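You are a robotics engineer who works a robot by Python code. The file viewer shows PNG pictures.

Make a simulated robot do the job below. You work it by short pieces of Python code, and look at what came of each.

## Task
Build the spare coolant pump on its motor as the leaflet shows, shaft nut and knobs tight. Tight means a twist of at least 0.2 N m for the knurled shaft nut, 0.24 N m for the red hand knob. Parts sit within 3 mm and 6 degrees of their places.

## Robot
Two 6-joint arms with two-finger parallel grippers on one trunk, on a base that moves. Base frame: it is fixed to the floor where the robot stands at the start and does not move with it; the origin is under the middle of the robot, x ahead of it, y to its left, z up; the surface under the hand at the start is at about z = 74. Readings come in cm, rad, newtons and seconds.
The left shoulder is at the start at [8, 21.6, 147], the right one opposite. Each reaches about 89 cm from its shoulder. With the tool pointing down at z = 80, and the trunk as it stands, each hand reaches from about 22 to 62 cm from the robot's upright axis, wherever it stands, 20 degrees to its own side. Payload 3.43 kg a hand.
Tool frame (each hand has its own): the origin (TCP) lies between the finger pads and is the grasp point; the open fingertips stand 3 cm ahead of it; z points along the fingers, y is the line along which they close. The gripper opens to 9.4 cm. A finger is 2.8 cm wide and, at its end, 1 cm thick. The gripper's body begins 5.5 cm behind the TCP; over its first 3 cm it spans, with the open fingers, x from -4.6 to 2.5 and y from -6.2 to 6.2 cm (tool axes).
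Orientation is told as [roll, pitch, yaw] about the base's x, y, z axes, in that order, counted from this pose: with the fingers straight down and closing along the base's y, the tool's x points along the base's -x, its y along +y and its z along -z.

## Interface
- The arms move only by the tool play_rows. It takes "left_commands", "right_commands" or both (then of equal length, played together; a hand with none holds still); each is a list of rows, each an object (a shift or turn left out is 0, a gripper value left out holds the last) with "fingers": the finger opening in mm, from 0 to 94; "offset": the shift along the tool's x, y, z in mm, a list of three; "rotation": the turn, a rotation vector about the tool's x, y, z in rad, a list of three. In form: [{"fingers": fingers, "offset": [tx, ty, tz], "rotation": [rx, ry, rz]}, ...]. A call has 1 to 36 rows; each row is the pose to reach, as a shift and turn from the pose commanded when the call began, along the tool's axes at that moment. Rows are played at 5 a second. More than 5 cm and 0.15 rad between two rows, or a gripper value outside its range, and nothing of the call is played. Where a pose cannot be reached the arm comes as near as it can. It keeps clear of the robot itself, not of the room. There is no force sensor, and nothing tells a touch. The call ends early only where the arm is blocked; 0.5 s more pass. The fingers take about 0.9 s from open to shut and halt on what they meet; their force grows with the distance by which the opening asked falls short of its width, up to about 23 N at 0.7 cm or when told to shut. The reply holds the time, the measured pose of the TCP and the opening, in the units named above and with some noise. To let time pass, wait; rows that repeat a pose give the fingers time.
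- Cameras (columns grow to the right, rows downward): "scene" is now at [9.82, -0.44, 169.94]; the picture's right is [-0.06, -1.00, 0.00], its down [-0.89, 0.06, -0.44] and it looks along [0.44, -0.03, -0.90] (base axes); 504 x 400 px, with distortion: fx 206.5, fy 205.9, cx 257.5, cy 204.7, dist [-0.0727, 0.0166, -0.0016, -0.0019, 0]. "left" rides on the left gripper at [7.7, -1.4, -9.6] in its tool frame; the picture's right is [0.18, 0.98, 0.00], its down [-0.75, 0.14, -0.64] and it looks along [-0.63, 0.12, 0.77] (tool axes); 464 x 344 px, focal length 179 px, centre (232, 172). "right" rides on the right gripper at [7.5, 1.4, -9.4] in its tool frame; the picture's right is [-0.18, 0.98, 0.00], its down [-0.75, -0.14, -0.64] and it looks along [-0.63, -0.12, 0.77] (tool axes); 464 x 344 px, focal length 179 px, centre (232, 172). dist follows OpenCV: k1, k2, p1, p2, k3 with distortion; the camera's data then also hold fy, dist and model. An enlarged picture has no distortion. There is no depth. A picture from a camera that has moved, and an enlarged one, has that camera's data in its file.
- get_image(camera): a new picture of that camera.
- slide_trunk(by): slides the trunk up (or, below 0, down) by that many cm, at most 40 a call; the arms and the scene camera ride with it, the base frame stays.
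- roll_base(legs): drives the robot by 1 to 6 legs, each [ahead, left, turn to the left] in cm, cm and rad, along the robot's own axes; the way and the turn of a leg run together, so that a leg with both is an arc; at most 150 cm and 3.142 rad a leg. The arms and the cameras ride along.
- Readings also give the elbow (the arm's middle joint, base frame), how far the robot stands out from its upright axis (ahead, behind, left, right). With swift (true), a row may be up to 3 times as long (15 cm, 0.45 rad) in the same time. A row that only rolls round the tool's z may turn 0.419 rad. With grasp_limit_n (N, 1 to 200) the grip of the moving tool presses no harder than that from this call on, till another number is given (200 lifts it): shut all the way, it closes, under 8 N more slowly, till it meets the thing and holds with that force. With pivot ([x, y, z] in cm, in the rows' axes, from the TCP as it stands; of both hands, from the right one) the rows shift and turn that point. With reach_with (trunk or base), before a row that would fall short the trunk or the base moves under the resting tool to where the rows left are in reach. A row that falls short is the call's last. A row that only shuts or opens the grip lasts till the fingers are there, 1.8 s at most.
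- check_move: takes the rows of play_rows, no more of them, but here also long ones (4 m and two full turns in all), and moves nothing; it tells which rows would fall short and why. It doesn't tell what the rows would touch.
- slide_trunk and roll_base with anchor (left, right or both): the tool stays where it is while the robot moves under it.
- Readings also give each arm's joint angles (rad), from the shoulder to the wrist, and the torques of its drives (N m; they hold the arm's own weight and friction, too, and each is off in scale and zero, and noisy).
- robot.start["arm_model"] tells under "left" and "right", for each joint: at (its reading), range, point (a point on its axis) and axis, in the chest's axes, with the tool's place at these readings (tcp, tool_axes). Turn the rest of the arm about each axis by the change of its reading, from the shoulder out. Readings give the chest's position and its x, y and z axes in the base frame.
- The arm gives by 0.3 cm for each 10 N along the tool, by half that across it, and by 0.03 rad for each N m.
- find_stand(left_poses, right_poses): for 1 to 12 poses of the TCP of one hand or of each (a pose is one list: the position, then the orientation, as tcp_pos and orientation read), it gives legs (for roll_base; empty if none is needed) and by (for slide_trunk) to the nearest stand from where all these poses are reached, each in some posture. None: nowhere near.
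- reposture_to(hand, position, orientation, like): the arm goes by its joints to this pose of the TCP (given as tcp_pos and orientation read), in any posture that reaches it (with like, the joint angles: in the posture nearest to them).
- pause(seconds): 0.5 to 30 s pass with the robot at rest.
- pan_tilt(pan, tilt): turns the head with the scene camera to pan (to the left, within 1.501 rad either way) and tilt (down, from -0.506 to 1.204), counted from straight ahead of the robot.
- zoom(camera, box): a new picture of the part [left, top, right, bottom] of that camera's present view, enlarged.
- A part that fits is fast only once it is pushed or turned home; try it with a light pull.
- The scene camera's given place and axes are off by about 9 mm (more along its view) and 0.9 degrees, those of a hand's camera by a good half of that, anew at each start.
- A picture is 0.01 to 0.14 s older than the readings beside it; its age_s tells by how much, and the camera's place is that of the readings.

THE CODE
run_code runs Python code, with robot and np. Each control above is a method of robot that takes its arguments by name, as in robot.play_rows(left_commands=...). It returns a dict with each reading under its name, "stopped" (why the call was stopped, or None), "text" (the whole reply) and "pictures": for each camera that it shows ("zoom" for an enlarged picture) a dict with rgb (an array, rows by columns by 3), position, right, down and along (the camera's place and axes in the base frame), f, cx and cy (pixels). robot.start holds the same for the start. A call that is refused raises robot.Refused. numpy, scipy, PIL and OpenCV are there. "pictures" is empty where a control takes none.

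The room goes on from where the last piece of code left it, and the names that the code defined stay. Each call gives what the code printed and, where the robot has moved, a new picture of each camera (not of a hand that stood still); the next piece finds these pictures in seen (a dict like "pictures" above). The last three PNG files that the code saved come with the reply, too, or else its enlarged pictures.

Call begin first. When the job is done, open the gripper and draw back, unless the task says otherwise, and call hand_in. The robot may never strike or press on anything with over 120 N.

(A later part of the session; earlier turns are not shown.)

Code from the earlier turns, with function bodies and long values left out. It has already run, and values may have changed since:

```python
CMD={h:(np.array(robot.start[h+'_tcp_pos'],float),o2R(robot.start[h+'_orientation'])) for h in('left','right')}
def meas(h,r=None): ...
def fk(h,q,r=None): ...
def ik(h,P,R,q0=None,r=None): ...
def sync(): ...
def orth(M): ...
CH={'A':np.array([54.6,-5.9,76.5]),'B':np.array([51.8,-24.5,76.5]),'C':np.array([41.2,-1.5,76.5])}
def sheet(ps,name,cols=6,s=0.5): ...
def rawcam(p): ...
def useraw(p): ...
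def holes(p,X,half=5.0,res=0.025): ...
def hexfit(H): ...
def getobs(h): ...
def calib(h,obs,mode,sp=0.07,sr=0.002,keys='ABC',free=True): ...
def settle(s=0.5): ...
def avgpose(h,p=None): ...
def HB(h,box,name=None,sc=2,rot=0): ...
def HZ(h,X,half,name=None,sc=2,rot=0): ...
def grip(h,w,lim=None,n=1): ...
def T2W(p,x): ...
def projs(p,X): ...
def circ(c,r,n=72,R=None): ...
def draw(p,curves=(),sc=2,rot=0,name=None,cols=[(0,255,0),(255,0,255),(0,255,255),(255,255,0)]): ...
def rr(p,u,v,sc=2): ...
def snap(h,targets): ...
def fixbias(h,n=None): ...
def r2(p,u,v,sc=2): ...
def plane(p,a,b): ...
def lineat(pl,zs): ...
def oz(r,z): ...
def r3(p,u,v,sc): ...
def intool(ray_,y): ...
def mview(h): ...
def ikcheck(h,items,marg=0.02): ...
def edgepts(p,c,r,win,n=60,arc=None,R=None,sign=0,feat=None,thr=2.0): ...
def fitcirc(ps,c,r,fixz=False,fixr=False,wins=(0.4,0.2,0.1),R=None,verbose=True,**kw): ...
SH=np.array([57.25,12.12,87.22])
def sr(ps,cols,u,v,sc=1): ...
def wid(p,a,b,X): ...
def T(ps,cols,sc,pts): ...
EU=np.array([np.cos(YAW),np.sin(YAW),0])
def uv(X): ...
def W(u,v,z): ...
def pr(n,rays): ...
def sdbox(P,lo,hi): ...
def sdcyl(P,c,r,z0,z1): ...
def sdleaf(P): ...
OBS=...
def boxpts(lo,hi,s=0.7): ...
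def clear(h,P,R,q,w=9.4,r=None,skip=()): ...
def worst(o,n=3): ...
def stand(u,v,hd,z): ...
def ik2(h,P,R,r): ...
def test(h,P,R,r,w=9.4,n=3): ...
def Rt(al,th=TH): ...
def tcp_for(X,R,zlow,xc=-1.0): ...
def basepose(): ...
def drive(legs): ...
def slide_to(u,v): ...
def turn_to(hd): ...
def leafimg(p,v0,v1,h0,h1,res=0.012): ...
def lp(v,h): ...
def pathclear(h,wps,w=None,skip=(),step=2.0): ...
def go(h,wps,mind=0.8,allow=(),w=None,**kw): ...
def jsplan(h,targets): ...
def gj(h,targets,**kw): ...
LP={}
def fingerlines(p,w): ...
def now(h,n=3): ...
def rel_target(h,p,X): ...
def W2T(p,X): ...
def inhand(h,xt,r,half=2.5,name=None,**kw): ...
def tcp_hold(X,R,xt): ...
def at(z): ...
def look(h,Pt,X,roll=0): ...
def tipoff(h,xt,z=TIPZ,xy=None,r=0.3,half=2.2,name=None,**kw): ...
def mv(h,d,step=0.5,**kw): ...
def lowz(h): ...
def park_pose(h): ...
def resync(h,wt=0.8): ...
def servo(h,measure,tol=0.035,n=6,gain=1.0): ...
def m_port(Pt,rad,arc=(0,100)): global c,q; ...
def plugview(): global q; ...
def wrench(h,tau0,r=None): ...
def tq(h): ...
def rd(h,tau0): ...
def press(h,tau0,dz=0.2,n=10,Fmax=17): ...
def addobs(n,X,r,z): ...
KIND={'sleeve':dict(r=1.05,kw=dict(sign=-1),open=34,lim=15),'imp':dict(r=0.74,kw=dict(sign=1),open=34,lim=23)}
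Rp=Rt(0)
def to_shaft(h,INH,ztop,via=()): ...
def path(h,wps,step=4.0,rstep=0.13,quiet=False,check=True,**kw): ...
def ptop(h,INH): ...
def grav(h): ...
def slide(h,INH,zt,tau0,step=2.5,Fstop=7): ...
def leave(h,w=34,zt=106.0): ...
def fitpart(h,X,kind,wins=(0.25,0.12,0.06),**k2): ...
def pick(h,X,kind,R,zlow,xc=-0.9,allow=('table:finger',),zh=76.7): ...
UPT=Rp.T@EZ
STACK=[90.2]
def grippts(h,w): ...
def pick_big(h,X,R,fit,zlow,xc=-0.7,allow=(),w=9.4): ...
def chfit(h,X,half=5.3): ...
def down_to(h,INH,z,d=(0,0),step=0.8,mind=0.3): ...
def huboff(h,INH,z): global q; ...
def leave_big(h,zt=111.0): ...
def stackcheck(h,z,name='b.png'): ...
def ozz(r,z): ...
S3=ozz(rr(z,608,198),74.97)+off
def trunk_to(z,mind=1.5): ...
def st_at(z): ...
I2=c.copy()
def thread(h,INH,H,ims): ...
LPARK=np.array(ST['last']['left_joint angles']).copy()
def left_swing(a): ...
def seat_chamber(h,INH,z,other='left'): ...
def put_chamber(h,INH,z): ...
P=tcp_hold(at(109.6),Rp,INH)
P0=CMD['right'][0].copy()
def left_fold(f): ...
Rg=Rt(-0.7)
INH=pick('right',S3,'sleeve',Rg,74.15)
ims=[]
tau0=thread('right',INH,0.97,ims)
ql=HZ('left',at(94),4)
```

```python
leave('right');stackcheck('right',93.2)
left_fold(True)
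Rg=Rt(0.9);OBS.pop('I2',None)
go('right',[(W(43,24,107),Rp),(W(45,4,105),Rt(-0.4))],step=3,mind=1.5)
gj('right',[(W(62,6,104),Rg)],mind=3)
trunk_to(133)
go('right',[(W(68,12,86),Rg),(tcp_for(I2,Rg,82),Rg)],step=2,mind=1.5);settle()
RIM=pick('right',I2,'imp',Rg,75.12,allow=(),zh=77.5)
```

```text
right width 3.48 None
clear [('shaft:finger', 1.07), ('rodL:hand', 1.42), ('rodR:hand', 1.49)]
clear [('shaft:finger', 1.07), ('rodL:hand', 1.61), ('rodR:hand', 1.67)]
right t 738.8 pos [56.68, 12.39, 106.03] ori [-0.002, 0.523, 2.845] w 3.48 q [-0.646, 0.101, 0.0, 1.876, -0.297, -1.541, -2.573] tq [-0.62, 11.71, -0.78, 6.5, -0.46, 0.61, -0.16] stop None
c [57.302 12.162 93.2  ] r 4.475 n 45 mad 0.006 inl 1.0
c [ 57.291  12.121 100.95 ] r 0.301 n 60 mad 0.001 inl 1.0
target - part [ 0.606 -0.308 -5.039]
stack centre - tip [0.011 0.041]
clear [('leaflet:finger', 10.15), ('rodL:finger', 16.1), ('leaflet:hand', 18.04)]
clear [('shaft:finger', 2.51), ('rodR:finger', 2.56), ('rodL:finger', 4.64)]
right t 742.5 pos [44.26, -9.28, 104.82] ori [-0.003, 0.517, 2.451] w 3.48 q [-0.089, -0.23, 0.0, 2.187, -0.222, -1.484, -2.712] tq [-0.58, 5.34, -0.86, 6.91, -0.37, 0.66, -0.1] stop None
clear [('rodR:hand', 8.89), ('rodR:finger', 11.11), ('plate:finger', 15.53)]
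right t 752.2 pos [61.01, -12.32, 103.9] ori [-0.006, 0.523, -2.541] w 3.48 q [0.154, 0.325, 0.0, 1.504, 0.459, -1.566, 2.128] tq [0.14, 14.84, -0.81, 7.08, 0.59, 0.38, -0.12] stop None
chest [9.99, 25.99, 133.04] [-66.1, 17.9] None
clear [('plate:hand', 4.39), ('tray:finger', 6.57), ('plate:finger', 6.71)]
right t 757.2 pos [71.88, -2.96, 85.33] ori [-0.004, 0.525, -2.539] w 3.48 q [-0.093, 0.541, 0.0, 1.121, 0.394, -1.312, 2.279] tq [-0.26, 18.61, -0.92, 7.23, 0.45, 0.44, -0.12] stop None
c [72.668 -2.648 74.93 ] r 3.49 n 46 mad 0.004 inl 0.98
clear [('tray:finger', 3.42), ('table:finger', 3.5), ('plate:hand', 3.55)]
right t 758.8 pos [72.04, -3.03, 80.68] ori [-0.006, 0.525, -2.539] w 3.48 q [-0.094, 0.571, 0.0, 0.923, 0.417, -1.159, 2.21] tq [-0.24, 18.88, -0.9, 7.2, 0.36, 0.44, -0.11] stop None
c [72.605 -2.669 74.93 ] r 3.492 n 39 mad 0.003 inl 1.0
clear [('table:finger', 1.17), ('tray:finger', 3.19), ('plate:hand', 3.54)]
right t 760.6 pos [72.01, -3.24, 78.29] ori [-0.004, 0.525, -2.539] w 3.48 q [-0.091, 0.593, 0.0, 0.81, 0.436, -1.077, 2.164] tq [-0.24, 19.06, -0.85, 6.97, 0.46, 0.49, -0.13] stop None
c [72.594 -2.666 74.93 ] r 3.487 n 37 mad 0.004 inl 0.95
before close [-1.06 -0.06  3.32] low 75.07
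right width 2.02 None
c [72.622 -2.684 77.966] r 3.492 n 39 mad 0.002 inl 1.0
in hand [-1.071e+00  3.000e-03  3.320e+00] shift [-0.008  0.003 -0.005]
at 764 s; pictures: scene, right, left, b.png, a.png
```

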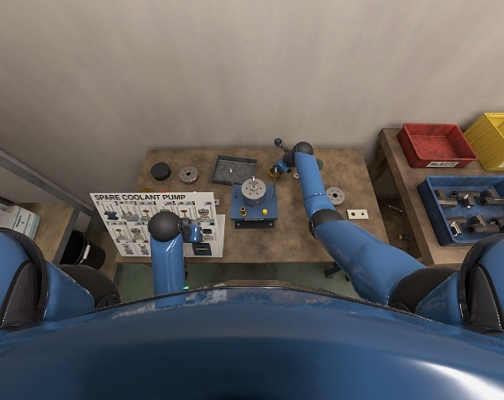

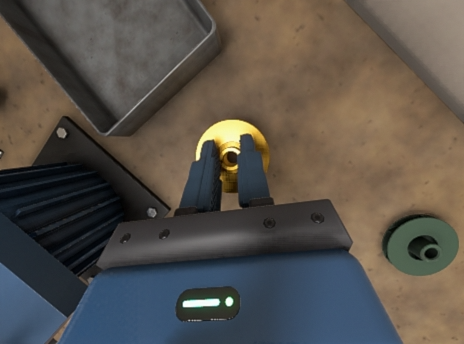

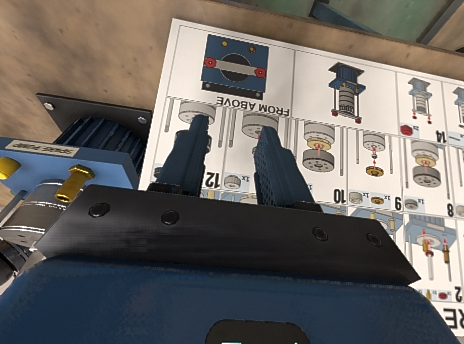

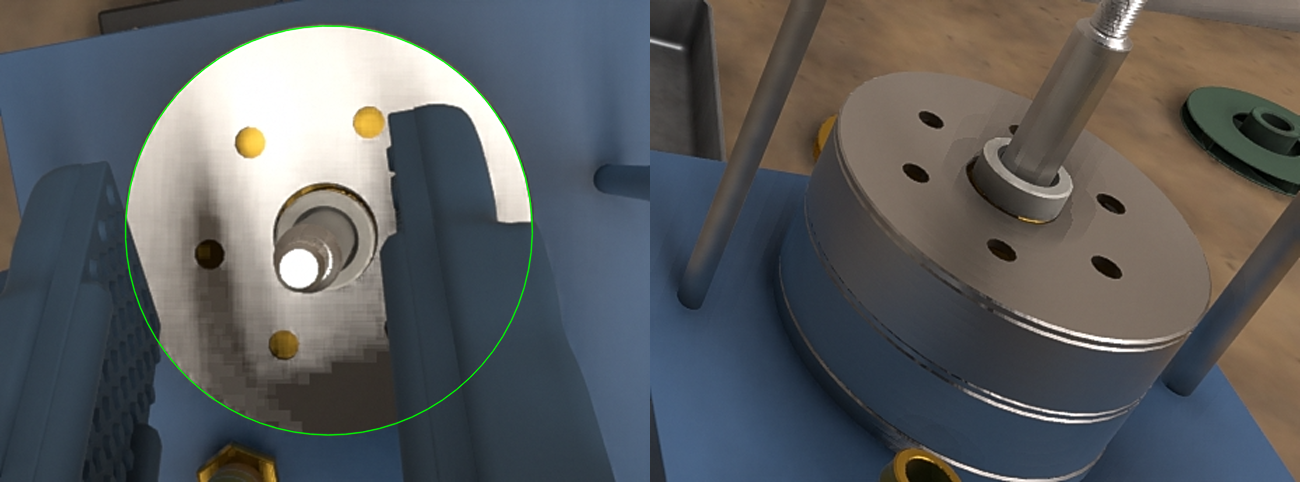

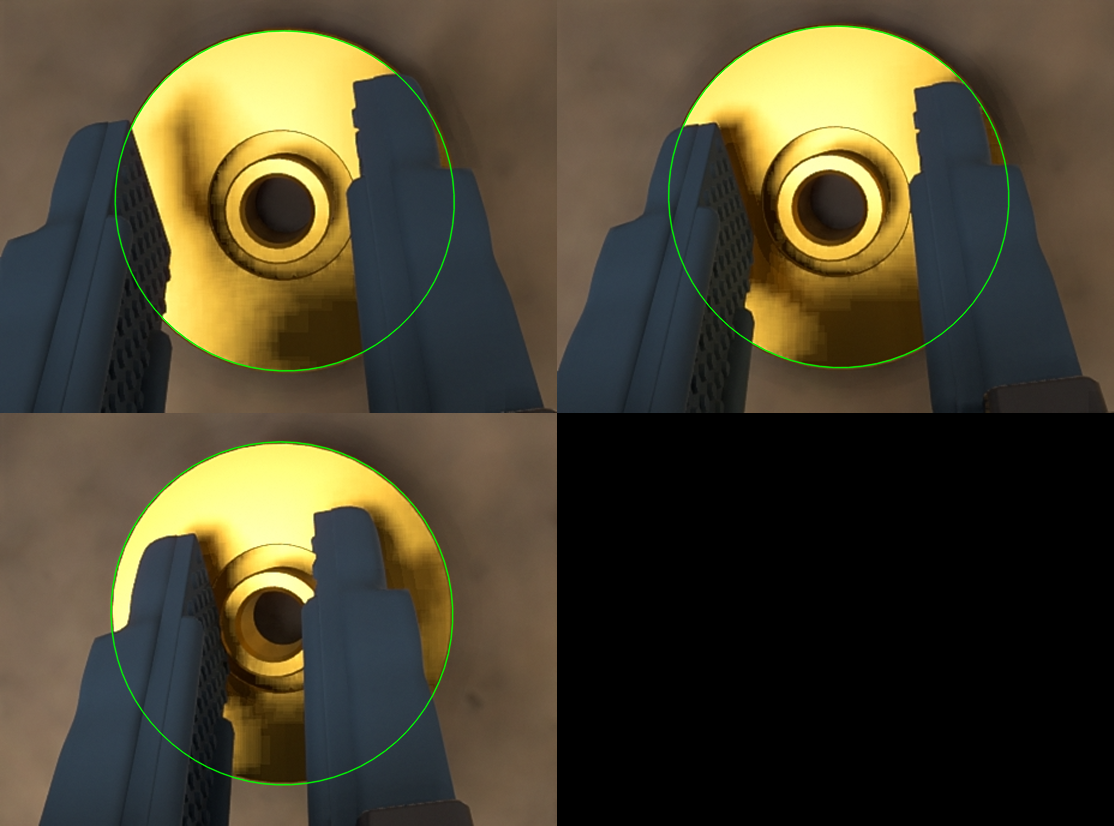

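```python
INH=RIM+1.02*UPT
go('right',[(W(67,10,86),Rg),(W(60,2,88),Rg)],step=2,mind=1.5)
gj('right',[(W(58,2,88),Rt(-0.5))],mind=3)
trunk_to(150.37);left_fold(False)
to_shaft('right',INH,103.8,via=[(W(44,4,106),Rt(-0.4)),(W(41,25,107),Rp)])
q=HZ('right',CMD['right'][0]+Rp@RIM,4.2);c,r=fitcirc([q],T2W(q,RIM),3.47,fixz=True,wins=(0.2,0.1,0.05),**KIND['imp']['kw']);print(W2T(q,c)-RIM);assert np.linalg.norm(W2T(q,c)-RIM)<0.08
ims=[]
tau0=thread('right',INH,1.97,ims)
slide('right',INH,96.2,tau0);print(now('right'))
ql=HZ('left',at(95),5);ims.append(draw(ql,[],1.2,2));sheet(ims,'a.png',2,1)
```

```text
clear [('plate:hand', 4.09), ('table:finger', 5.08), ('tray:finger', 6.06)]
right t 767.1 pos [57.8, -15.79, 88.01] ori [-0.006, 0.525, -2.539] w 2.02 q [0.253, 0.305, 0.0, 1.576, 0.483, -1.655, 2.065] tq [-0.63, 16.06, -0.75, 6.86, 0.57, 0.48, -0.1] stop None
clear [('chB:finger', 7.67), ('table:finger', 8.87), ('rodR:arm', 9.69)]
right t 776.5 pos [55.96, -14.91, 87.9] ori [0.001, 0.522, 2.349] w 2.02 q [-0.042, 0.133, 0.0, 1.81, -0.251, -1.484, -2.66] tq [-0.23, 12.93, -0.84, 7.53, -0.34, 0.87, -0.16] stop None
chest [10.04, 26.02, 150.28] [-83.5, 0.5] None
clear [('leaflet:finger', 9.76), ('rodL:finger', 15.32), ('leaflet:hand', 18.03)]
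clear [('shaft:finger', 2.02), ('rodR:finger', 4.37), ('rodL:finger', 4.38)]
right t 784.7 pos [56.32, 12.12, 106.16] ori [-0.002, 0.521, 2.847] w 2.02 q [-0.644, 0.093, 0.0, 1.89, -0.293, -1.546, -2.578] tq [-0.58, 11.3, -0.82, 7.66, -0.54, 0.82, -0.11] stop None
c [ 57.105  12.003 102.699] r 3.483 n 39 mad 0.002 inl 1.0
[0.00730213 0.00883519 0.00418438]
c [ 57.343  12.065 100.95 ] r 0.299 n 60 mad 0.005 inl 1.0
target - part [ 0.241  0.053 -2.769]
c [ 57.317  12.127 100.95 ] r 0.303 n 60 mad 0.002 inl 1.0
target - part [ 0.004  0.012 -1.188]
cmd z 103.89 [56.55, 12.15, 103.82] [ 0.  -0.  -0.1]
cmd z 103.44 [56.38, 12.32, 103.42] [-0.2 -0.1  0.2]
cmd z 102.99 [56.56, 12.4, 102.94] [-0.2 -0.1  0.1]
cmd z 102.54 [56.57, 12.28, 102.42] [-2.5  1.  -0.5]
c [ 57.376  12.08  100.95 ] r 0.302 n 60 mad 0.001 inl 1.0
target - part [ 0.064 -0.036  0.873]
cmd z 100.04 [56.52, 12.32, 99.98] [-0.6  0.2  0.1]
cmd z 98.98 [56.53, 12.22, 98.86] [-0.3 -0.2  0.4]
  top 96.34 meas [57.26 11.99 96.28] [-1.8  0.9 -1.3]
  top 96.21 meas [57.17 12.13 96.16] [-0.2  0.3 -0.9]
  top 96.13 meas [57.17 12.14 96.12] [-1.2  1.4 -4.2]
[('shaft:finger', 0.33), ('rodL:hand', 1.43), ('rodR:hand', 1.53)]
at 800 s; pictures: scene, right, left, a.png
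```

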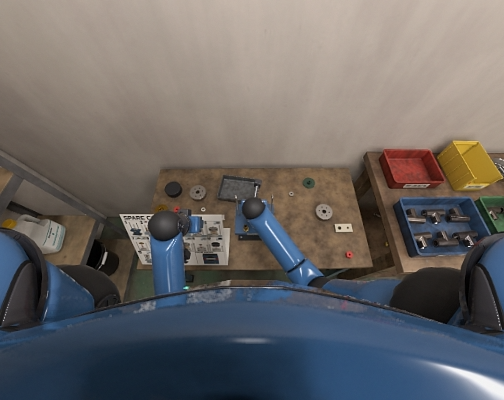

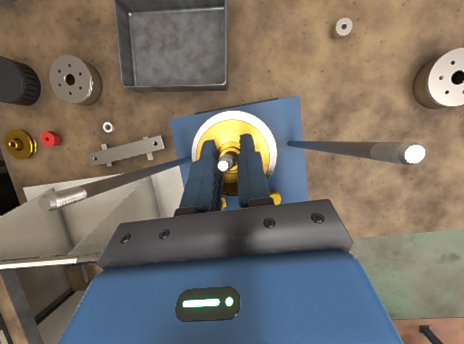

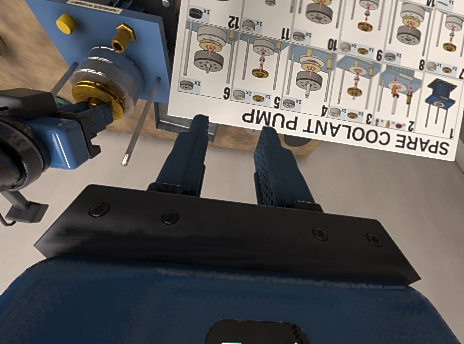

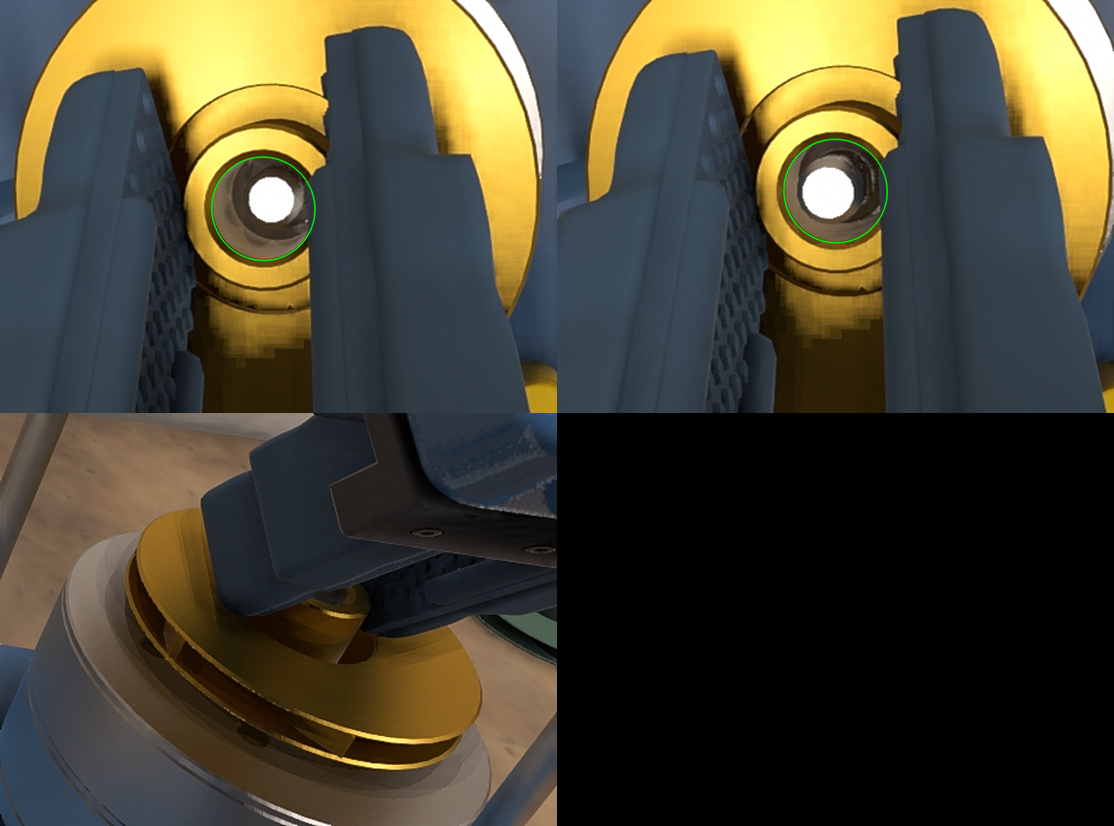

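```python
mv('right',[0,0,0.15]);leave('right');fixbias('right',8)
OBS['stack']=lambda P:np.minimum(sdcyl(P,uv(SH),4.52,86,93.2),sdcyl(P,uv(SH),3.5,86,95.2))
Rg=Rt(-1.207);X0=CH['B']
go('right',[(W(43,25,107),Rp),(W(45,3,104),Rt(-0.5)),(W(55,-8,96),Rg)],step=3,mind=1.5);grip('right',94,n=3)
trunk_to(143)
go('right',[(tcp_for(X0,Rg,83,-0.7),Rg)],step=2,mind=1.5);settle()
INH=pick_big('right',X0,Rg,chfit,75.2,allow=('chB:finger',));del OBS['chB']
```

```text
right width 3.43 None
clear [('shaft:finger', 1.02), ('rodL:hand', 1.61), ('rodR:hand', 1.7)]
clear [('shaft:finger', 1.02), ('rodL:hand', 2.99), ('rodR:hand', 3.04)]
right t 803.6 pos [56.44, 12.21, 105.86] ori [-0.002, 0.525, 2.847] w 3.43 q [-0.642, 0.093, 0.0, 1.883, -0.293, -1.536, -2.578] tq [-0.34, 11.81, -0.82, 6.69, -0.48, 0.73, -0.11] stop None
bias right 8 [-0.1904 -0.0994 -0.1047  0.0013 -0.0008 -0.0002] [0.052 0.063 0.054 0.001 0.002 0.001]
clear [('shaft:finger', 2.54), ('rodR:finger', 2.93), ('rodL:finger', 4.59)]
right t 808.5 pos [50.4, -23.68, 96.11] ori [-0.002, 0.521, 1.639] w 3.43 q [0.086, 0.183, 0.0, 1.456, -0.466, -1.4, -2.018] tq [-0.13, 13.0, -0.9, 6.71, -0.6, 0.38, -0.16] stop None
right width 9.39 None
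chest [9.97, 26.08, 142.93] [-76.1, 7.9] None
clear [('chB:finger', 6.0), ('holder:finger', 7.87), ('table:finger', 9.0)]
right t 812.8 pos [52.24, -23.9, 86.26] ori [-0.002, 0.521, 1.639] w 9.39 q [0.075, 0.239, 0.0, 1.307, -0.478, -1.323, -1.965] tq [-0.12, 13.32, -0.82, 7.01, -0.52, 0.37, -0.18] stop None
chamber [ 52.205 -24.832  76.981] 1.119 outer [0.011 0.034] 4.444
clear [('chB:finger', 1.99), ('holder:finger', 4.46), ('table:finger', 4.98)]
right t 814.3 pos [52.16, -24.06, 82.22] ori [0.0, 0.523, 1.64] w 9.39 q [0.077, 0.269, 0.0, 1.134, -0.501, -1.196, -1.897] tq [-0.35, 14.05, -0.84, 6.85, -0.59, 0.28, -0.18] stop None
chamber [ 52.159 -24.839  76.981] 1.122 outer [0.014 0.042] 4.448
chamber [ 52.15  -24.871  76.981] 1.129 outer [0.008 0.043] 4.457
  err [ 0.   -0.07 -0.85] across 0.002
chamber [ 52.161 -24.828  76.981] 1.126 outer [0.01  0.044] 4.45
  low 77.0 [ 0.1 -0.1  0.6] across -0.006
chamber [ 52.172 -24.858  76.981] 1.126 outer [0.008 0.04 ] 4.448
  low 76.6 [-0.   0.1  0.2] across -0.011
chamber [ 52.183 -24.825  76.981] 1.132 outer [0.007 0.016] 4.448
  low 75.24 [ 0.  -0.2  0. ] [ 0.05 -0.07  1.79]
right width 8.8 None
chamber [ 52.134 -24.843  79.972] 1.123 outer [0.002 0.016] 4.418
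chamber [ 52.139 -24.839  79.917] 1.125 outer [0.003 0.018] 4.435
in hand [0.05  0.016 1.791] shift [-0.005  0.016 -0.003] [ 0.2 -0.3  3.8]
at 826 s; pictures: scene, right, left, a.png
```

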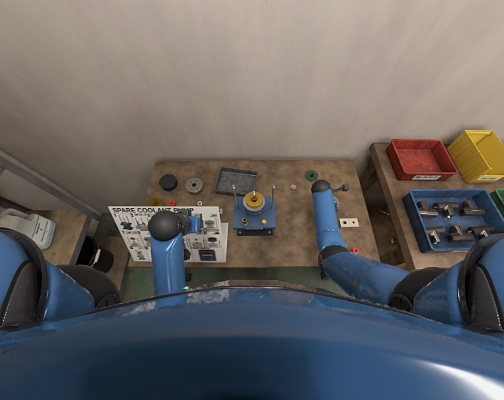

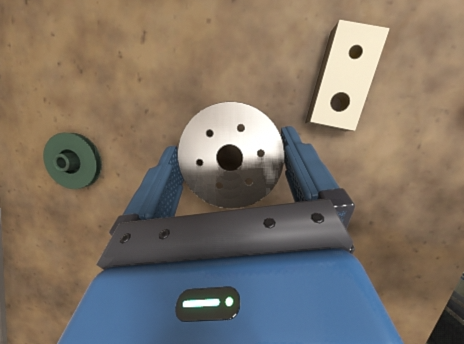

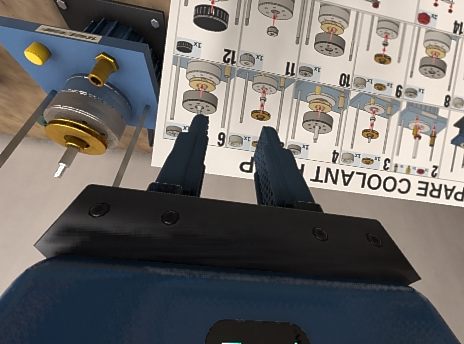

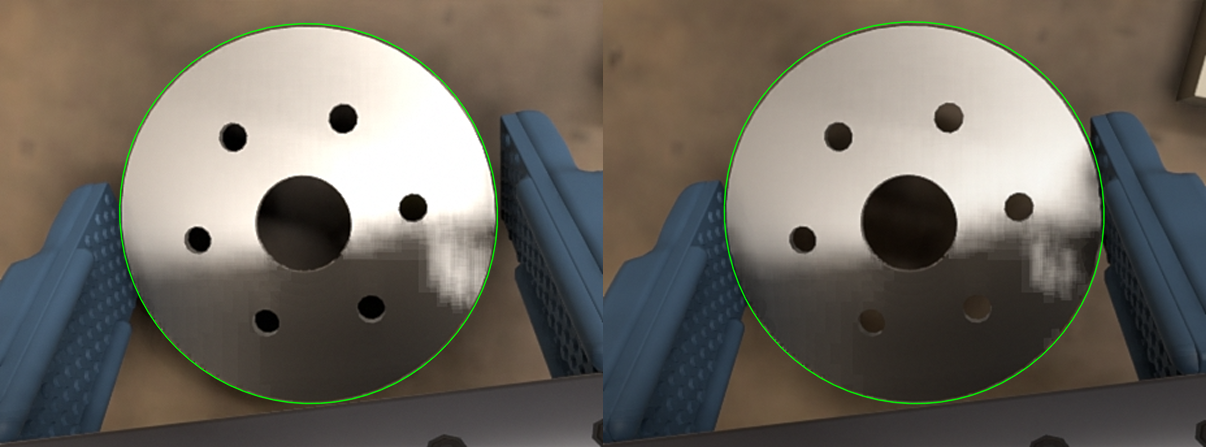

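```python
go('right',[(CMD['right'][0]+[0,0,8],None)],step=2)
trunk_to(150.37)
P=tcp_hold(at(109.6),Rp,INH)
go('right',[(W(48,2,105),Rt(-0.5)),(W(45,13,111.2),Rp),(P,Rp)],step=2.5,mind=1.0);settle()
c,q=chfit('right',CMD['right'][0]+Rp@INH);c,q=chfit('right',T2W(q,INH));print(W2T(q,c)-INH);INH=W2T(q,c)
put_chamber('right',INH,96.2)
```

```text
clear [('holder:finger', 5.53), ('table:finger', 6.2), ('green:finger', 12.11)]
right t 826.8 pos [51.97, -23.89, 89.39] ori [0.001, 0.52, 1.643] w 8.8 q [0.075, 0.229, 0.0, 1.415, -0.469, -1.415, -2.014] tq [-0.22, 15.03, -0.83, 8.31, -1.03, 0.43, -0.14] stop None
chest [10.01, 25.94, 150.36] [-83.5, 0.5] None
clear [('rodR:finger', 2.49), ('rodL:finger', 2.78), ('shaft:finger', 7.06)]
right t 832.8 pos [56.41, 12.76, 111.07] ori [0.007, 0.52, 2.85] w 8.8 q [-0.66, 0.152, 0.0, 1.983, -0.307, -1.702, -2.613] tq [0.21, 13.18, -0.81, 8.1, -0.49, 1.05, -0.19] stop None
chamber [ 57.251  12.395 109.6  ] 1.15 outer [-0.006  0.012] 4.438
chamber [ 57.25   12.396 109.583] 1.151 outer [-0.006  0.011] 4.443
[-0.01570038  0.00087672 -0.00898658]
c [ 57.29   12.051 100.95 ] r 0.292 n 52 mad 0.008 inl 1.0
target - part [ 0.041 -0.345 -8.633]
clear [('rodR:finger', 1.14), ('rodL:finger', 1.4), ('shaft:finger', 4.31)]
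c [ 57.244  12.013 100.95 ] r 0.302 n 60 mad 0.001 inl 1.0
target - part [-0.032 -0.061 -3.592]
clear [('rodR:finger', 0.71), ('rodL:finger', 1.11), ('rodR:hand', 2.25)]
cmd z 101.12 [56.39, 12.35, 100.96] [-0.7 -0.1  0.4]
c [ 57.257  12.038 100.95 ] r 0.302 n 60 mad 0.001 inl 1.0
target - part [-1.000e-03 -3.900e-02  1.464e+00]
clear [('rodR:finger', 0.69), ('stack:finger', 0.8), ('rodL:finger', 1.14)]
cmd z 98.82 [56.45, 12.42, 98.8] [-1.  -0.1  1. ]
c [ 57.262  12.06  100.95 ] r 0.304 n 60 mad 0.001 inl 1.0
target - part [-0.016  0.019  3.663]
  top 97.05 meas [57.28 12.13 97.  ] [ 0.2 -0.  -0.3]
  top 96.86 meas [57.23 12.04 96.78] [ 0.3 -0.1 -0.5]
  top 96.71 meas [57.3  12.01 96.64] [ 0.2 -0.1 -0.4]
  top 96.59 meas [57.45 11.86 96.55] [ 0.2 -0.1 -0.5]
  top 96.4 meas [57.28 12.01 96.33] [ 0.1 -0.7 -1.4]
  top 96.27 meas [57.33 11.96 96.22] [-0.1 -0.3 -2.6]
  top 96.2 meas [57.31 11.97 96.21] [-0.8  0.7 -6.5]
c [ 57.333  12.009 100.95 ] r 0.297 n 60 mad 0.001 inl 1.0
target - part [0.033 0.061 4.717]
at 848 s; pictures: scene, right, left, a.png
```

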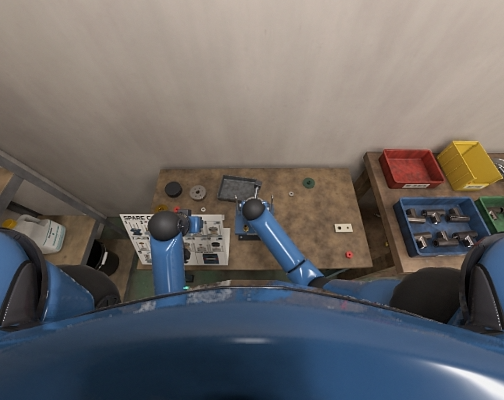

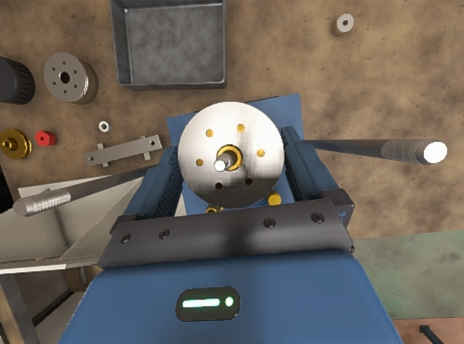

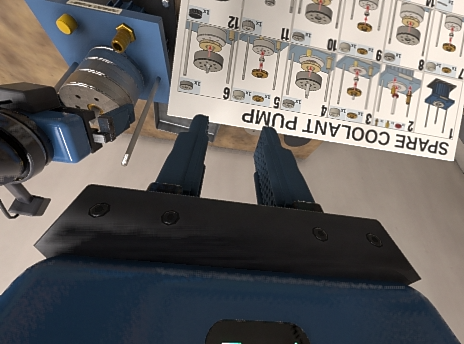

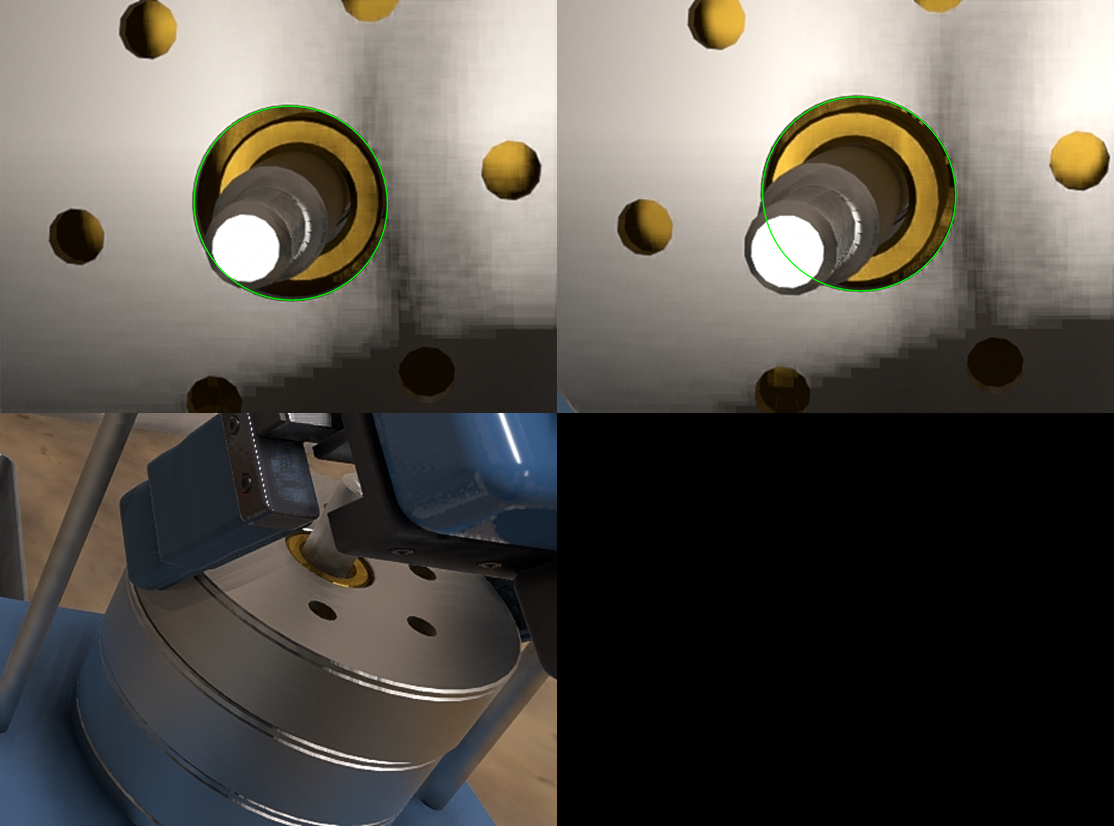

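```python
leave_big('right'); STACK[0]=96.2; OBS['stack']=lambda P:sdcyl(P,uv(SH),4.52,86,STACK[0]); stackcheck('right',96.2)
import inspect
```

```text
right width 9.41 None
clear [('rodR:finger', 0.38), ('rodL:finger', 0.85), ('stack:finger', 1.18)]
clear [('rodR:finger', 0.38), ('rodL:finger', 0.85), ('rodR:hand', 3.0)]
right t 853.7 pos [56.52, 12.37, 111.0] ori [0.002, 0.522, 2.847] w 9.41 q [-0.648, 0.147, 0.0, 1.981, -0.3, -1.688, -2.62] tq [-0.15, 12.09, -0.82, 6.75, -0.43, 0.57, -0.17] stop None
c [57.217 12.018 96.2  ] r 4.476 n 60 mad 0.008 inl 1.0
c [ 57.219  12.084 100.95 ] r 0.305 n 60 mad 0.001 inl 1.0
target - part [  0.769  -0.241 -10.049]
stack centre - tip [-0.003 -0.067]
save (p, name)
o2R (o)
R2o (R)
ray (p, u, v)
onz (p, u, v, z)
proj (p, X)
tri (rays)
upd (r)
meas (h, r=None)
fk (h, q, r=None)
ik (h, P, R, q0=None, r=None)
mkrows (h, wps, step=4.0, rstep=0.13, start=None)
rel (start, items)
show (h, r=None)
path (h, wps, step=4.0, rstep=0.13, quiet=False, check=True, **kw)
goto (h, P, R=None, f=None, **kw)
chk (h, wps)
Ry (yaw, pitch=0, roll=0)
Z (cam, box, name=None, sc=2, rot=0)
sync ()
camR (p)
rr (p, u, v, sc=2)
top_of (p, base, u, v)
orth (M)
campose (h, pose=None)
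HZ (h, X, half, name=None, sc=2, rot=0)
setcam (p, use='cmd')
blobs (p, dbg=None)
snap (h, targets)
sheet (ps, name, cols=6, s=0.5)
rawcam (p)
rectify (p, X, half, res=0.025)
useraw (p)
holes (p, X, half=5.0, res=0.025)
hexfit (H)
getobs (h)
calib (h, obs, mode, sp=0.07, sr=0.002, keys='ABC', free=True)
settle (s=0.5)
avgpose (h, p=None)
HB (h, box, name=None, sc=2, rot=0)
grip (h, w, lim=None, n=1)
T2W (p, x)
projs (p, X)
circ (c, r, n=72, R=None)
draw (p, curves=(), sc=2, rot=0, name=None, cols=[(0, 255, 0), (255, 0, 255), (0, 255, 255), (255, 255, 0)])
ikcheck (h, items, marg=0.02)
fixbias (h, n=None)
r2 (p, u, v, sc=2)
plane (p, a, b)
lineat (pl, zs)
oz (r, z)
uv (X)
r3 (p, u, v, sc)
intool (ray_, y)
mview (h)
_ikcheck (h, items, marg=0.02)
edgepts (p, c, r, win, n=60, arc=None, R=None, sign=0, feat=None, thr=2.0)
fitcirc (ps, c, r, fixz=False, fixr=False, wins=(0.4, 0.2, 0.1), R=None, verbose=True, **kw)
sr (ps, cols, u, v, sc=1)
wid (p, a, b, X)
T (ps, cols, sc, pts)
W (u, v, z)
pr (n, rays)
sdbox (P, lo, hi)
sdcyl (P, c, r, z0, z1)
sdleaf (P)
boxpts (lo, hi, s=0.7)
grippts (h, w)
clear (h, P, R, q, w=9.4, r=None, skip=())
worst (o, n=3)
stand (u, v, hd, z)
ik2 (h, P, R, r)
test (h, P, R, r, w=9.4, n=3)
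Rt (al, th=np.float64(0.5235987755982988))
tcp_for (X, R, zlow, xc=-1.0)
basepose ()
drive (legs)
slide_to (u, v)
turn_to (hd)
trunk_to (z, mind=1.5)
leafimg (p, v0, v1, h0, h1, res=0.012)
lp (v, h)
pathclear (h, wps, w=None, skip=(), step=2.0)
go (h, wps, mind=0.8, allow=(), w=None, **kw)
jsplan (h, targets)
gj (h, targets, **kw)
fingerlines (p, w)
now (h, n=3)
rel_target (h, p, X)
W2T (p, X)
inhand (h, xt, r, half=2.5, name=None, **kw)
tcp_hold (X, R, xt)
at (z)
look (h, Pt, X, roll=0)
tipoff (h, xt, z=100.95, xy=None, r=0.3, half=2.2, name=None, **kw)
mv (h, d, step=0.5, **kw)
lowz (h)
park_pose (h)
resync (h, wt=0.8)
servo (h, measure, tol=0.035, n=6, gain=1.0)
m_port (Pt, rad, arc=(0, 100))
plugview ()
wrench (h, tau0, r=None)
tq (h)
rd (h, tau0)
press (h, tau0, dz=0.2, n=10, Fmax=17)
addobs (n, X, r, z)
fitpart (h, X, kind, wins=(0.25, 0.12, 0.06), **k2)
to_shaft (h, INH, ztop, via=())
ptop (h, INH)
grav (h)
thread (h, INH, H, ims)
slide (h, INH, zt, tau0, step=2.5, Fstop=7)
leave (h, w=34, zt=106.0)
chfit (h, X, half=5.3)
pick_big (h, X, R, fit, zlow, xc=-0.7, allow=(), w=9.4)
down_to (h, INH, z, d=(0, 0), step=0.8, mind=0.3)
huboff (h, INH, z)
seat_chamber (h, INH, z, other='left')
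leave_big (h, zt=111.0)
stackcheck (h, z, name='b.png')
ozz (r, z)
st_at (z)
left_swing (a)
put_chamber (h, INH, z)
left_fold (f)
at 854 s; pictures: scene, right, b.png
```

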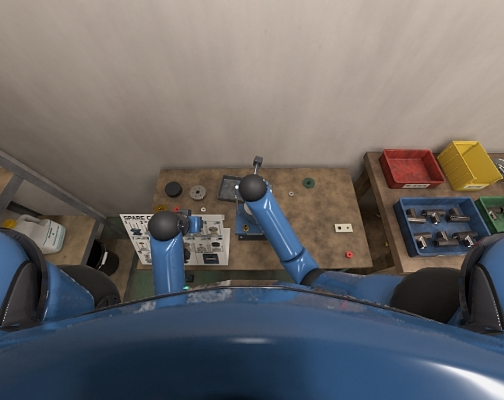

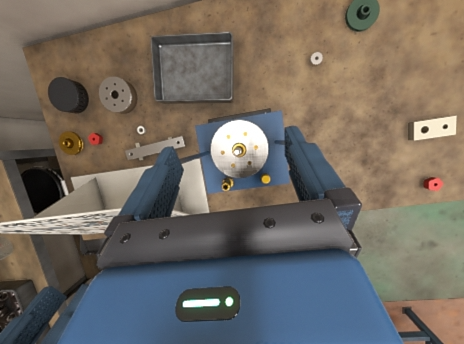

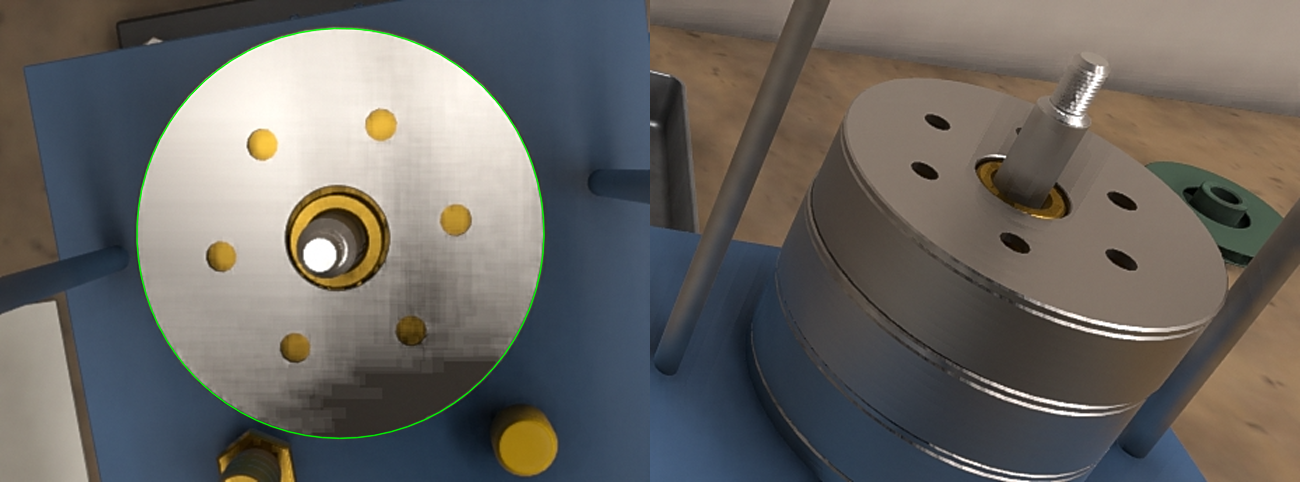

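```python
addobs('Lsl',LP['sl'],1.1,75.0);addobs('Limp',LP['imp'],3.5,76.0);addobs('Lch',LP['ch'],4.5,77.0);addobs('Lknob',LP['knob'],1.9,76.1);addobs('Lcap',W(72.2,73.3,78),4.6,78.0)
OBS['Lbar']=lambda P:sdbox(P,(51.5,43,74),(56.5,62.5,75.4))
def tst(h,P,R,r,w,skip=(),n=3,lab=''):
    q,e=ik2(h,P,R,r);print(lab,uv(P),q,e,worst(clear(h,np.array(P,float),R,q,w,r,skip=skip),n));return q,e
for z in (150.37,144):
  r=stand(3,34,-0.9,z);print('trunk',z)
  for n,X,zl,w in(('sl',LP['sl'],74.15,3.4),('imp',LP['imp'],75.12,3.4),('ch',LP['ch'],75.2,9.4)):
    for al in(0,-30,-60,-90):
        R=Rt(np.radians(al));tst('left',tcp_for(X,R,zl,-0.9),R,r,w,skip=('table','L'+n),lab='%s %d'%(n,al))
  for zt in(109.6,99.2):
    tst('left',tcp_for(at(0),Rp,zt-1.8,-0.7),Rp,r,9.4,skip=('stack','shaft'),lab='shaft')
```

```text
trunk 150.37
sl 0 [59.44 56.08 77.45] [ 1.451 -0.027  0.     1.083  0.448 -0.648  2.287] 0.0 [('leaflet:arm', -4.63), ('leaflet:hand', 0.68), ('Lbar:finger', 2.13)]
sl -30 [59.53 56.45 77.45] [ 1.57   0.108  0.     0.921 -2.519  0.922 -1.551] 0.0 [('leaflet:arm', -4.52), ('leaflet:hand', 0.58), ('Lbar:finger', 1.18)]
sl -60 [59.8  56.71 77.45] [ 1.587  0.34   0.     0.576  0.59  -1.09   1.083] 0.0 [('leaflet:arm', -2.03), ('Lbar:finger', 0.73), ('Lch:finger', 2.99)]
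sl -90 [60.16 56.81 77.45] [ 1.53   0.565  0.     0.218 -2.686  1.123 -2.467] 1.75 [('Lbar:finger', 0.96), ('Lch:finger', 2.35), ('leaflet:arm', 3.48)]
imp 0 [59.65 79.2  78.42] [ 1.867  0.591  0.     0.218 -2.407  0.607 -1.531] 2.27 [('leaflet:arm', -2.5), ('leaflet:hand', 1.01), ('Lknob:finger', 4.37)]
imp -30 [59.74 79.56 78.42] [ 1.867  0.642  0.     0.218 -2.526  0.847 -1.885] 5.62 [('leaflet:arm', -0.19), ('leaflet:hand', 0.9), ('Lknob:finger', 3.85)]
imp -60 [60.01 79.82 78.42] [ 1.867  0.688  0.     0.218 -2.669  1.057 -2.259] 8.44 [('leaflet:arm', 1.96), ('leaflet:hand', 3.5), ('Lknob:finger', 4.13)]
imp -90 [60.37 79.92 78.42] [ 1.836  0.721  0.     0.218 -2.843  1.197 -2.631] 10.85 [('leaflet:arm', 4.49), ('Lknob:finger', 5.25), ('Lcap:finger', 5.33)]
ch 0 [69.33 59.75 78.5 ] [ 1.398  0.312  0.     0.667  0.466 -0.559  2.298] 0.0 [('leaflet:arm', 0.23), ('Lcap:finger', 3.13), ('tray:finger', 6.55)]
ch -30 [69.43 60.11 78.5 ] [ 1.491  0.569  0.     0.218 -2.368  0.687 -1.699] 0.71 [('Lcap:finger', 2.53), ('leaflet:arm', 4.22), ('Lcap:hand', 4.74)]
ch -60 [69.69 60.37 78.5 ] [ 1.506  0.622  0.     0.218  0.631 -0.933  1.094] 3.87 [('Lcap:finger', 3.76), ('Lsl:finger', 3.78), ('Lcap:hand', 4.17)]
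ch -90 [70.05 60.47 78.5 ] [ 1.469  0.669  0.     0.218  0.456 -1.11   0.77 ] 6.91 [('Lcap:hand', 3.75), ('Lsl:finger', 3.77), ('Lcap:finger', 5.93)]
shaft [ 50.36  28.22 111.1 ] [ 0.197 -0.346  0.     2.48  -0.333 -1.71  -2.557] 0.0 [('rodR:finger', 2.61), ('rodL:finger', 2.61), ('rodR:hand', 10.73)]
shaft [ 50.36  28.22 100.7 ] [ 0.197 -0.433  0.     2.199 -0.337 -1.362 -2.436] 0.0 [('rodR:finger', 0.61), ('rodL:finger', 0.62), ('rodR:hand', 2.08)]
trunk 144
sl 0 [59.44 56.08 77.45] [ 1.451 -0.127  0.     1.416  0.351 -0.863  2.419] 0.0 [('leaflet:arm', -4.88), ('leaflet:hand', 0.68), ('Lbar:finger', 2.13)]
sl -30 [59.53 56.45 77.45] [ 1.57  -0.006  0.     1.289 -2.604  1.135 -1.388] 0.0 [('leaflet:arm', -4.91), ('leaflet:hand', 0.58), ('Lbar:finger', 1.18)]
sl -60 [59.8  56.71 77.45] [ 1.587  0.166  0.     1.078  0.528 -1.369  1.267] 0.0 [('leaflet:arm', -4.31), ('Lbar:finger', 0.73), ('Lch:finger', 2.99)]
sl -90 [60.16 56.81 77.45] [ 1.533  0.359  0.     0.796  0.416 -1.492  0.833] 0.0 [('leaflet:arm', -2.27), ('Lbar:finger', 0.96), ('Lch:finger', 2.35)]
imp 0 [59.65 79.2  78.42] [ 1.867  0.393  0.     0.784  0.513 -0.927  1.917] 1.17 [('leaflet:arm', -4.1), ('leaflet:hand', 1.01), ('Lknob:finger', 4.37)]
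imp -30 [59.74 79.56 78.42] [ 1.867  0.714  0.     0.218 -2.558  0.961 -1.835] 2.92 [('leaflet:arm', -0.66), ('leaflet:hand', 0.9), ('Lknob:finger', 3.85)]
imp -60 [60.01 79.82 78.42] [ 1.867  0.758  0.     0.218  0.46  -1.176  0.916] 4.87 [('leaflet:arm', 1.36), ('leaflet:hand', 3.5), ('Lknob:finger', 4.13)]
imp -90 [60.37 79.92 78.42] [ 1.84   0.79   0.     0.218 -2.845  1.319 -2.614] 7.31 [('leaflet:arm', 3.55), ('Lknob:finger', 5.25), ('Lcap:finger', 5.33)]
ch 0 [69.33 59.75 78.5 ] [ 1.398  0.164  0.     1.117  0.326 -0.839  2.479] 0.0 [('leaflet:arm', -4.2), ('Lcap:finger', 3.13), ('tray:finger', 6.55)]
ch -30 [69.43 60.11 78.5 ] [ 1.493  0.307  0.     0.915 -2.596  1.045 -1.354] 0.0 [('leaflet:arm', -2.45), ('Lcap:finger', 2.53), ('Lcap:hand', 4.74)]
ch -60 [69.69 60.37 78.5 ] [ 1.516  0.616  0.     0.382  0.584 -1.126  1.187] 0.0 [('leaflet:arm', 2.93), ('Lcap:finger', 3.76), ('Lsl:finger', 3.78)]
ch -90 [70.05 60.47 78.5 ] [ 1.476  0.739  0.     0.218 -2.694  1.236 -2.346] 3.12 [('Lcap:hand', 3.75), ('Lsl:finger', 3.77), ('Lcap:finger', 5.93)]
shaft [ 50.36  28.22 111.1 ] [ 0.188 -0.189  0.     2.566 -0.371 -1.957 -2.64 ] 1.53 [('rodR:finger', 2.61), ('rodL:finger', 2.61), ('rodR:hand', 10.73)]
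shaft [ 50.36  28.22 100.7 ] [ 0.197 -0.396  0.     2.378 -0.329 -1.567 -2.507] 0.0 [('rodR:finger', 0.61), ('rodL:finger', 0.62), ('rodR:hand', 2.08)]
at 854 s; pictures: none, as the robot has not moved
```

```python
for sv in (34,42):
 for z in (144,138):
  r=stand(3,sv,-0.9,z);print('stand v',sv,'trunk',z)
  for n,X,zl,w in(('sl',LP['sl'],74.15,3.4),('imp',LP['imp'],75.12,3.4),('ch',LP['ch'],75.2,9.4)):
    for al in(-90,-120,-150,180,150):
        R=Rt(np.radians(al));P=tcp_for(X,R,zl,-0.9)
        q,e=ik(  'left',P,R,q0=[1.4,.3,0,1.0,0,-1.3,0],r=r)
        if e<0.05: print('  ',n,al,q,worst(clear('left',P,R,q,w,r,skip=('table','L'+n)),3))
```

```text
stand v 34 trunk 144
   sl -90 [ 1.533  0.359  0.     0.796  0.416 -1.492  0.833] [('leaflet:arm', -2.27), ('Lbar:finger', 0.96), ('Lch:finger', 2.35)]
   sl -120 [ 1.44   0.588  0.     0.394  0.247 -1.453  0.419] [('Lbar:finger', 0.36), ('Lch:finger', 2.2), ('leaflet:arm', 2.52)]
   sl 150 [ 1.108  0.457  0.     0.635 -0.342 -1.502 -0.636] [('Lbar:finger', 0.6), ('leaflet:arm', 1.45), ('Lch:finger', 2.09)]
stand v 34 trunk 138
   sl -90 [ 1.533  0.264  0.     1.143  0.42  -1.723  0.935] [('leaflet:arm', -4.36), ('Lbar:finger', 0.96), ('Lch:finger', 2.35)]
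   sl -120 [ 1.44   0.398  0.     0.943  0.252 -1.801  0.507] [('leaflet:arm', -4.71), ('Lbar:finger', 0.36), ('Lch:finger', 2.2)]
   sl -150 [ 1.328  0.468  0.     0.829  0.049 -1.818  0.095] [('leaflet:arm', -2.02), ('Lbar:finger', 0.6), ('Lch:finger', 3.26)]
   sl 180 [ 1.212  0.442  0.     0.873 -0.159 -1.814 -0.311] [('leaflet:arm', -2.11), ('Lbar:finger', 1.67), ('Lch:finger', 2.83)]
   sl 150 [ 1.108  0.333  0.     1.043 -0.348 -1.769 -0.732] [('leaflet:arm', -4.63), ('Lbar:finger', 0.6), ('Lch:finger', 2.09)]
   ch -90 [ 1.479  0.752  0.     0.343  0.437 -1.417  0.852] [('Lcap:hand', 3.75), ('Lsl:finger', 3.77), ('leaflet:arm', 4.46)]
stand v 42 trunk 144
   sl -90 [ 1.369  0.201  0.     1.031  0.463 -1.496  1.004] [('leaflet:arm', -3.55), ('Lbar:finger', 0.96), ('Lch:finger', 2.35)]
   sl -120 [ 1.283  0.368  0.     0.783  0.313 -1.577  0.598] [('leaflet:arm', -1.67), ('Lbar:finger', 0.36), ('Lch:finger', 2.2)]
   sl -150 [ 1.17   0.499  0.     0.56   0.125 -1.569  0.22 ] [('Lbar:finger', 0.6), ('leaflet:arm', 2.29), ('Lch:finger', 3.26)]
   sl 180 [ 1.049  0.52   0.     0.522 -0.074 -1.561 -0.128] [('Lbar:finger', 1.67), ('Lch:finger', 2.83), ('leaflet:arm', 3.39)]
   sl 150 [ 0.932  0.407  0.     0.719 -0.267 -1.582 -0.497] [('leaflet:arm', 0.45), ('Lbar:finger', 0.6), ('Lch:finger', 2.09)]
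stand v 42 trunk 138
   sl -90 [ 1.369  0.133  0.     1.321  0.466 -1.694  1.103] [('leaflet:arm', -4.79), ('Lbar:finger', 0.96), ('Lch:finger', 2.35)]
   sl -120 [ 1.283  0.271  0.     1.134  0.323 -1.819  0.678] [('leaflet:arm', -5.46), ('Lbar:finger', 0.36), ('Lch:finger', 2.2)]
   sl -150 [ 1.17   0.358  0.     1.004  0.131 -1.87   0.259] [('leaflet:arm', -4.26), ('Lbar:finger', 0.6), ('Lch:finger', 3.26)]
   sl 180 [ 1.049  0.369  0.     0.987 -0.078 -1.875 -0.152] [('leaflet:arm', -3.7), ('Lbar:finger', 1.67), ('Lch:finger', 2.83)]
   sl 150 [ 0.932  0.299  0.     1.093 -0.277 -1.838 -0.569] [('leaflet:arm', -5.28), ('Lbar:finger', 0.6), ('Lch:finger', 2.09)]
   imp 150 [ 1.4    0.545  0.     0.73  -0.441 -1.568 -0.956] [('leaflet:arm', -0.16), ('Lcap:hand', 3.58), ('Lknob:finger', 3.71)]
   ch -90 [ 1.345  0.487  0.     0.833  0.468 -1.564  1.064] [('leaflet:arm', -1.36), ('Lcap:hand', 3.75), ('Lsl:finger', 3.77)]
at 854 s; pictures: none, as the robot has not moved
```

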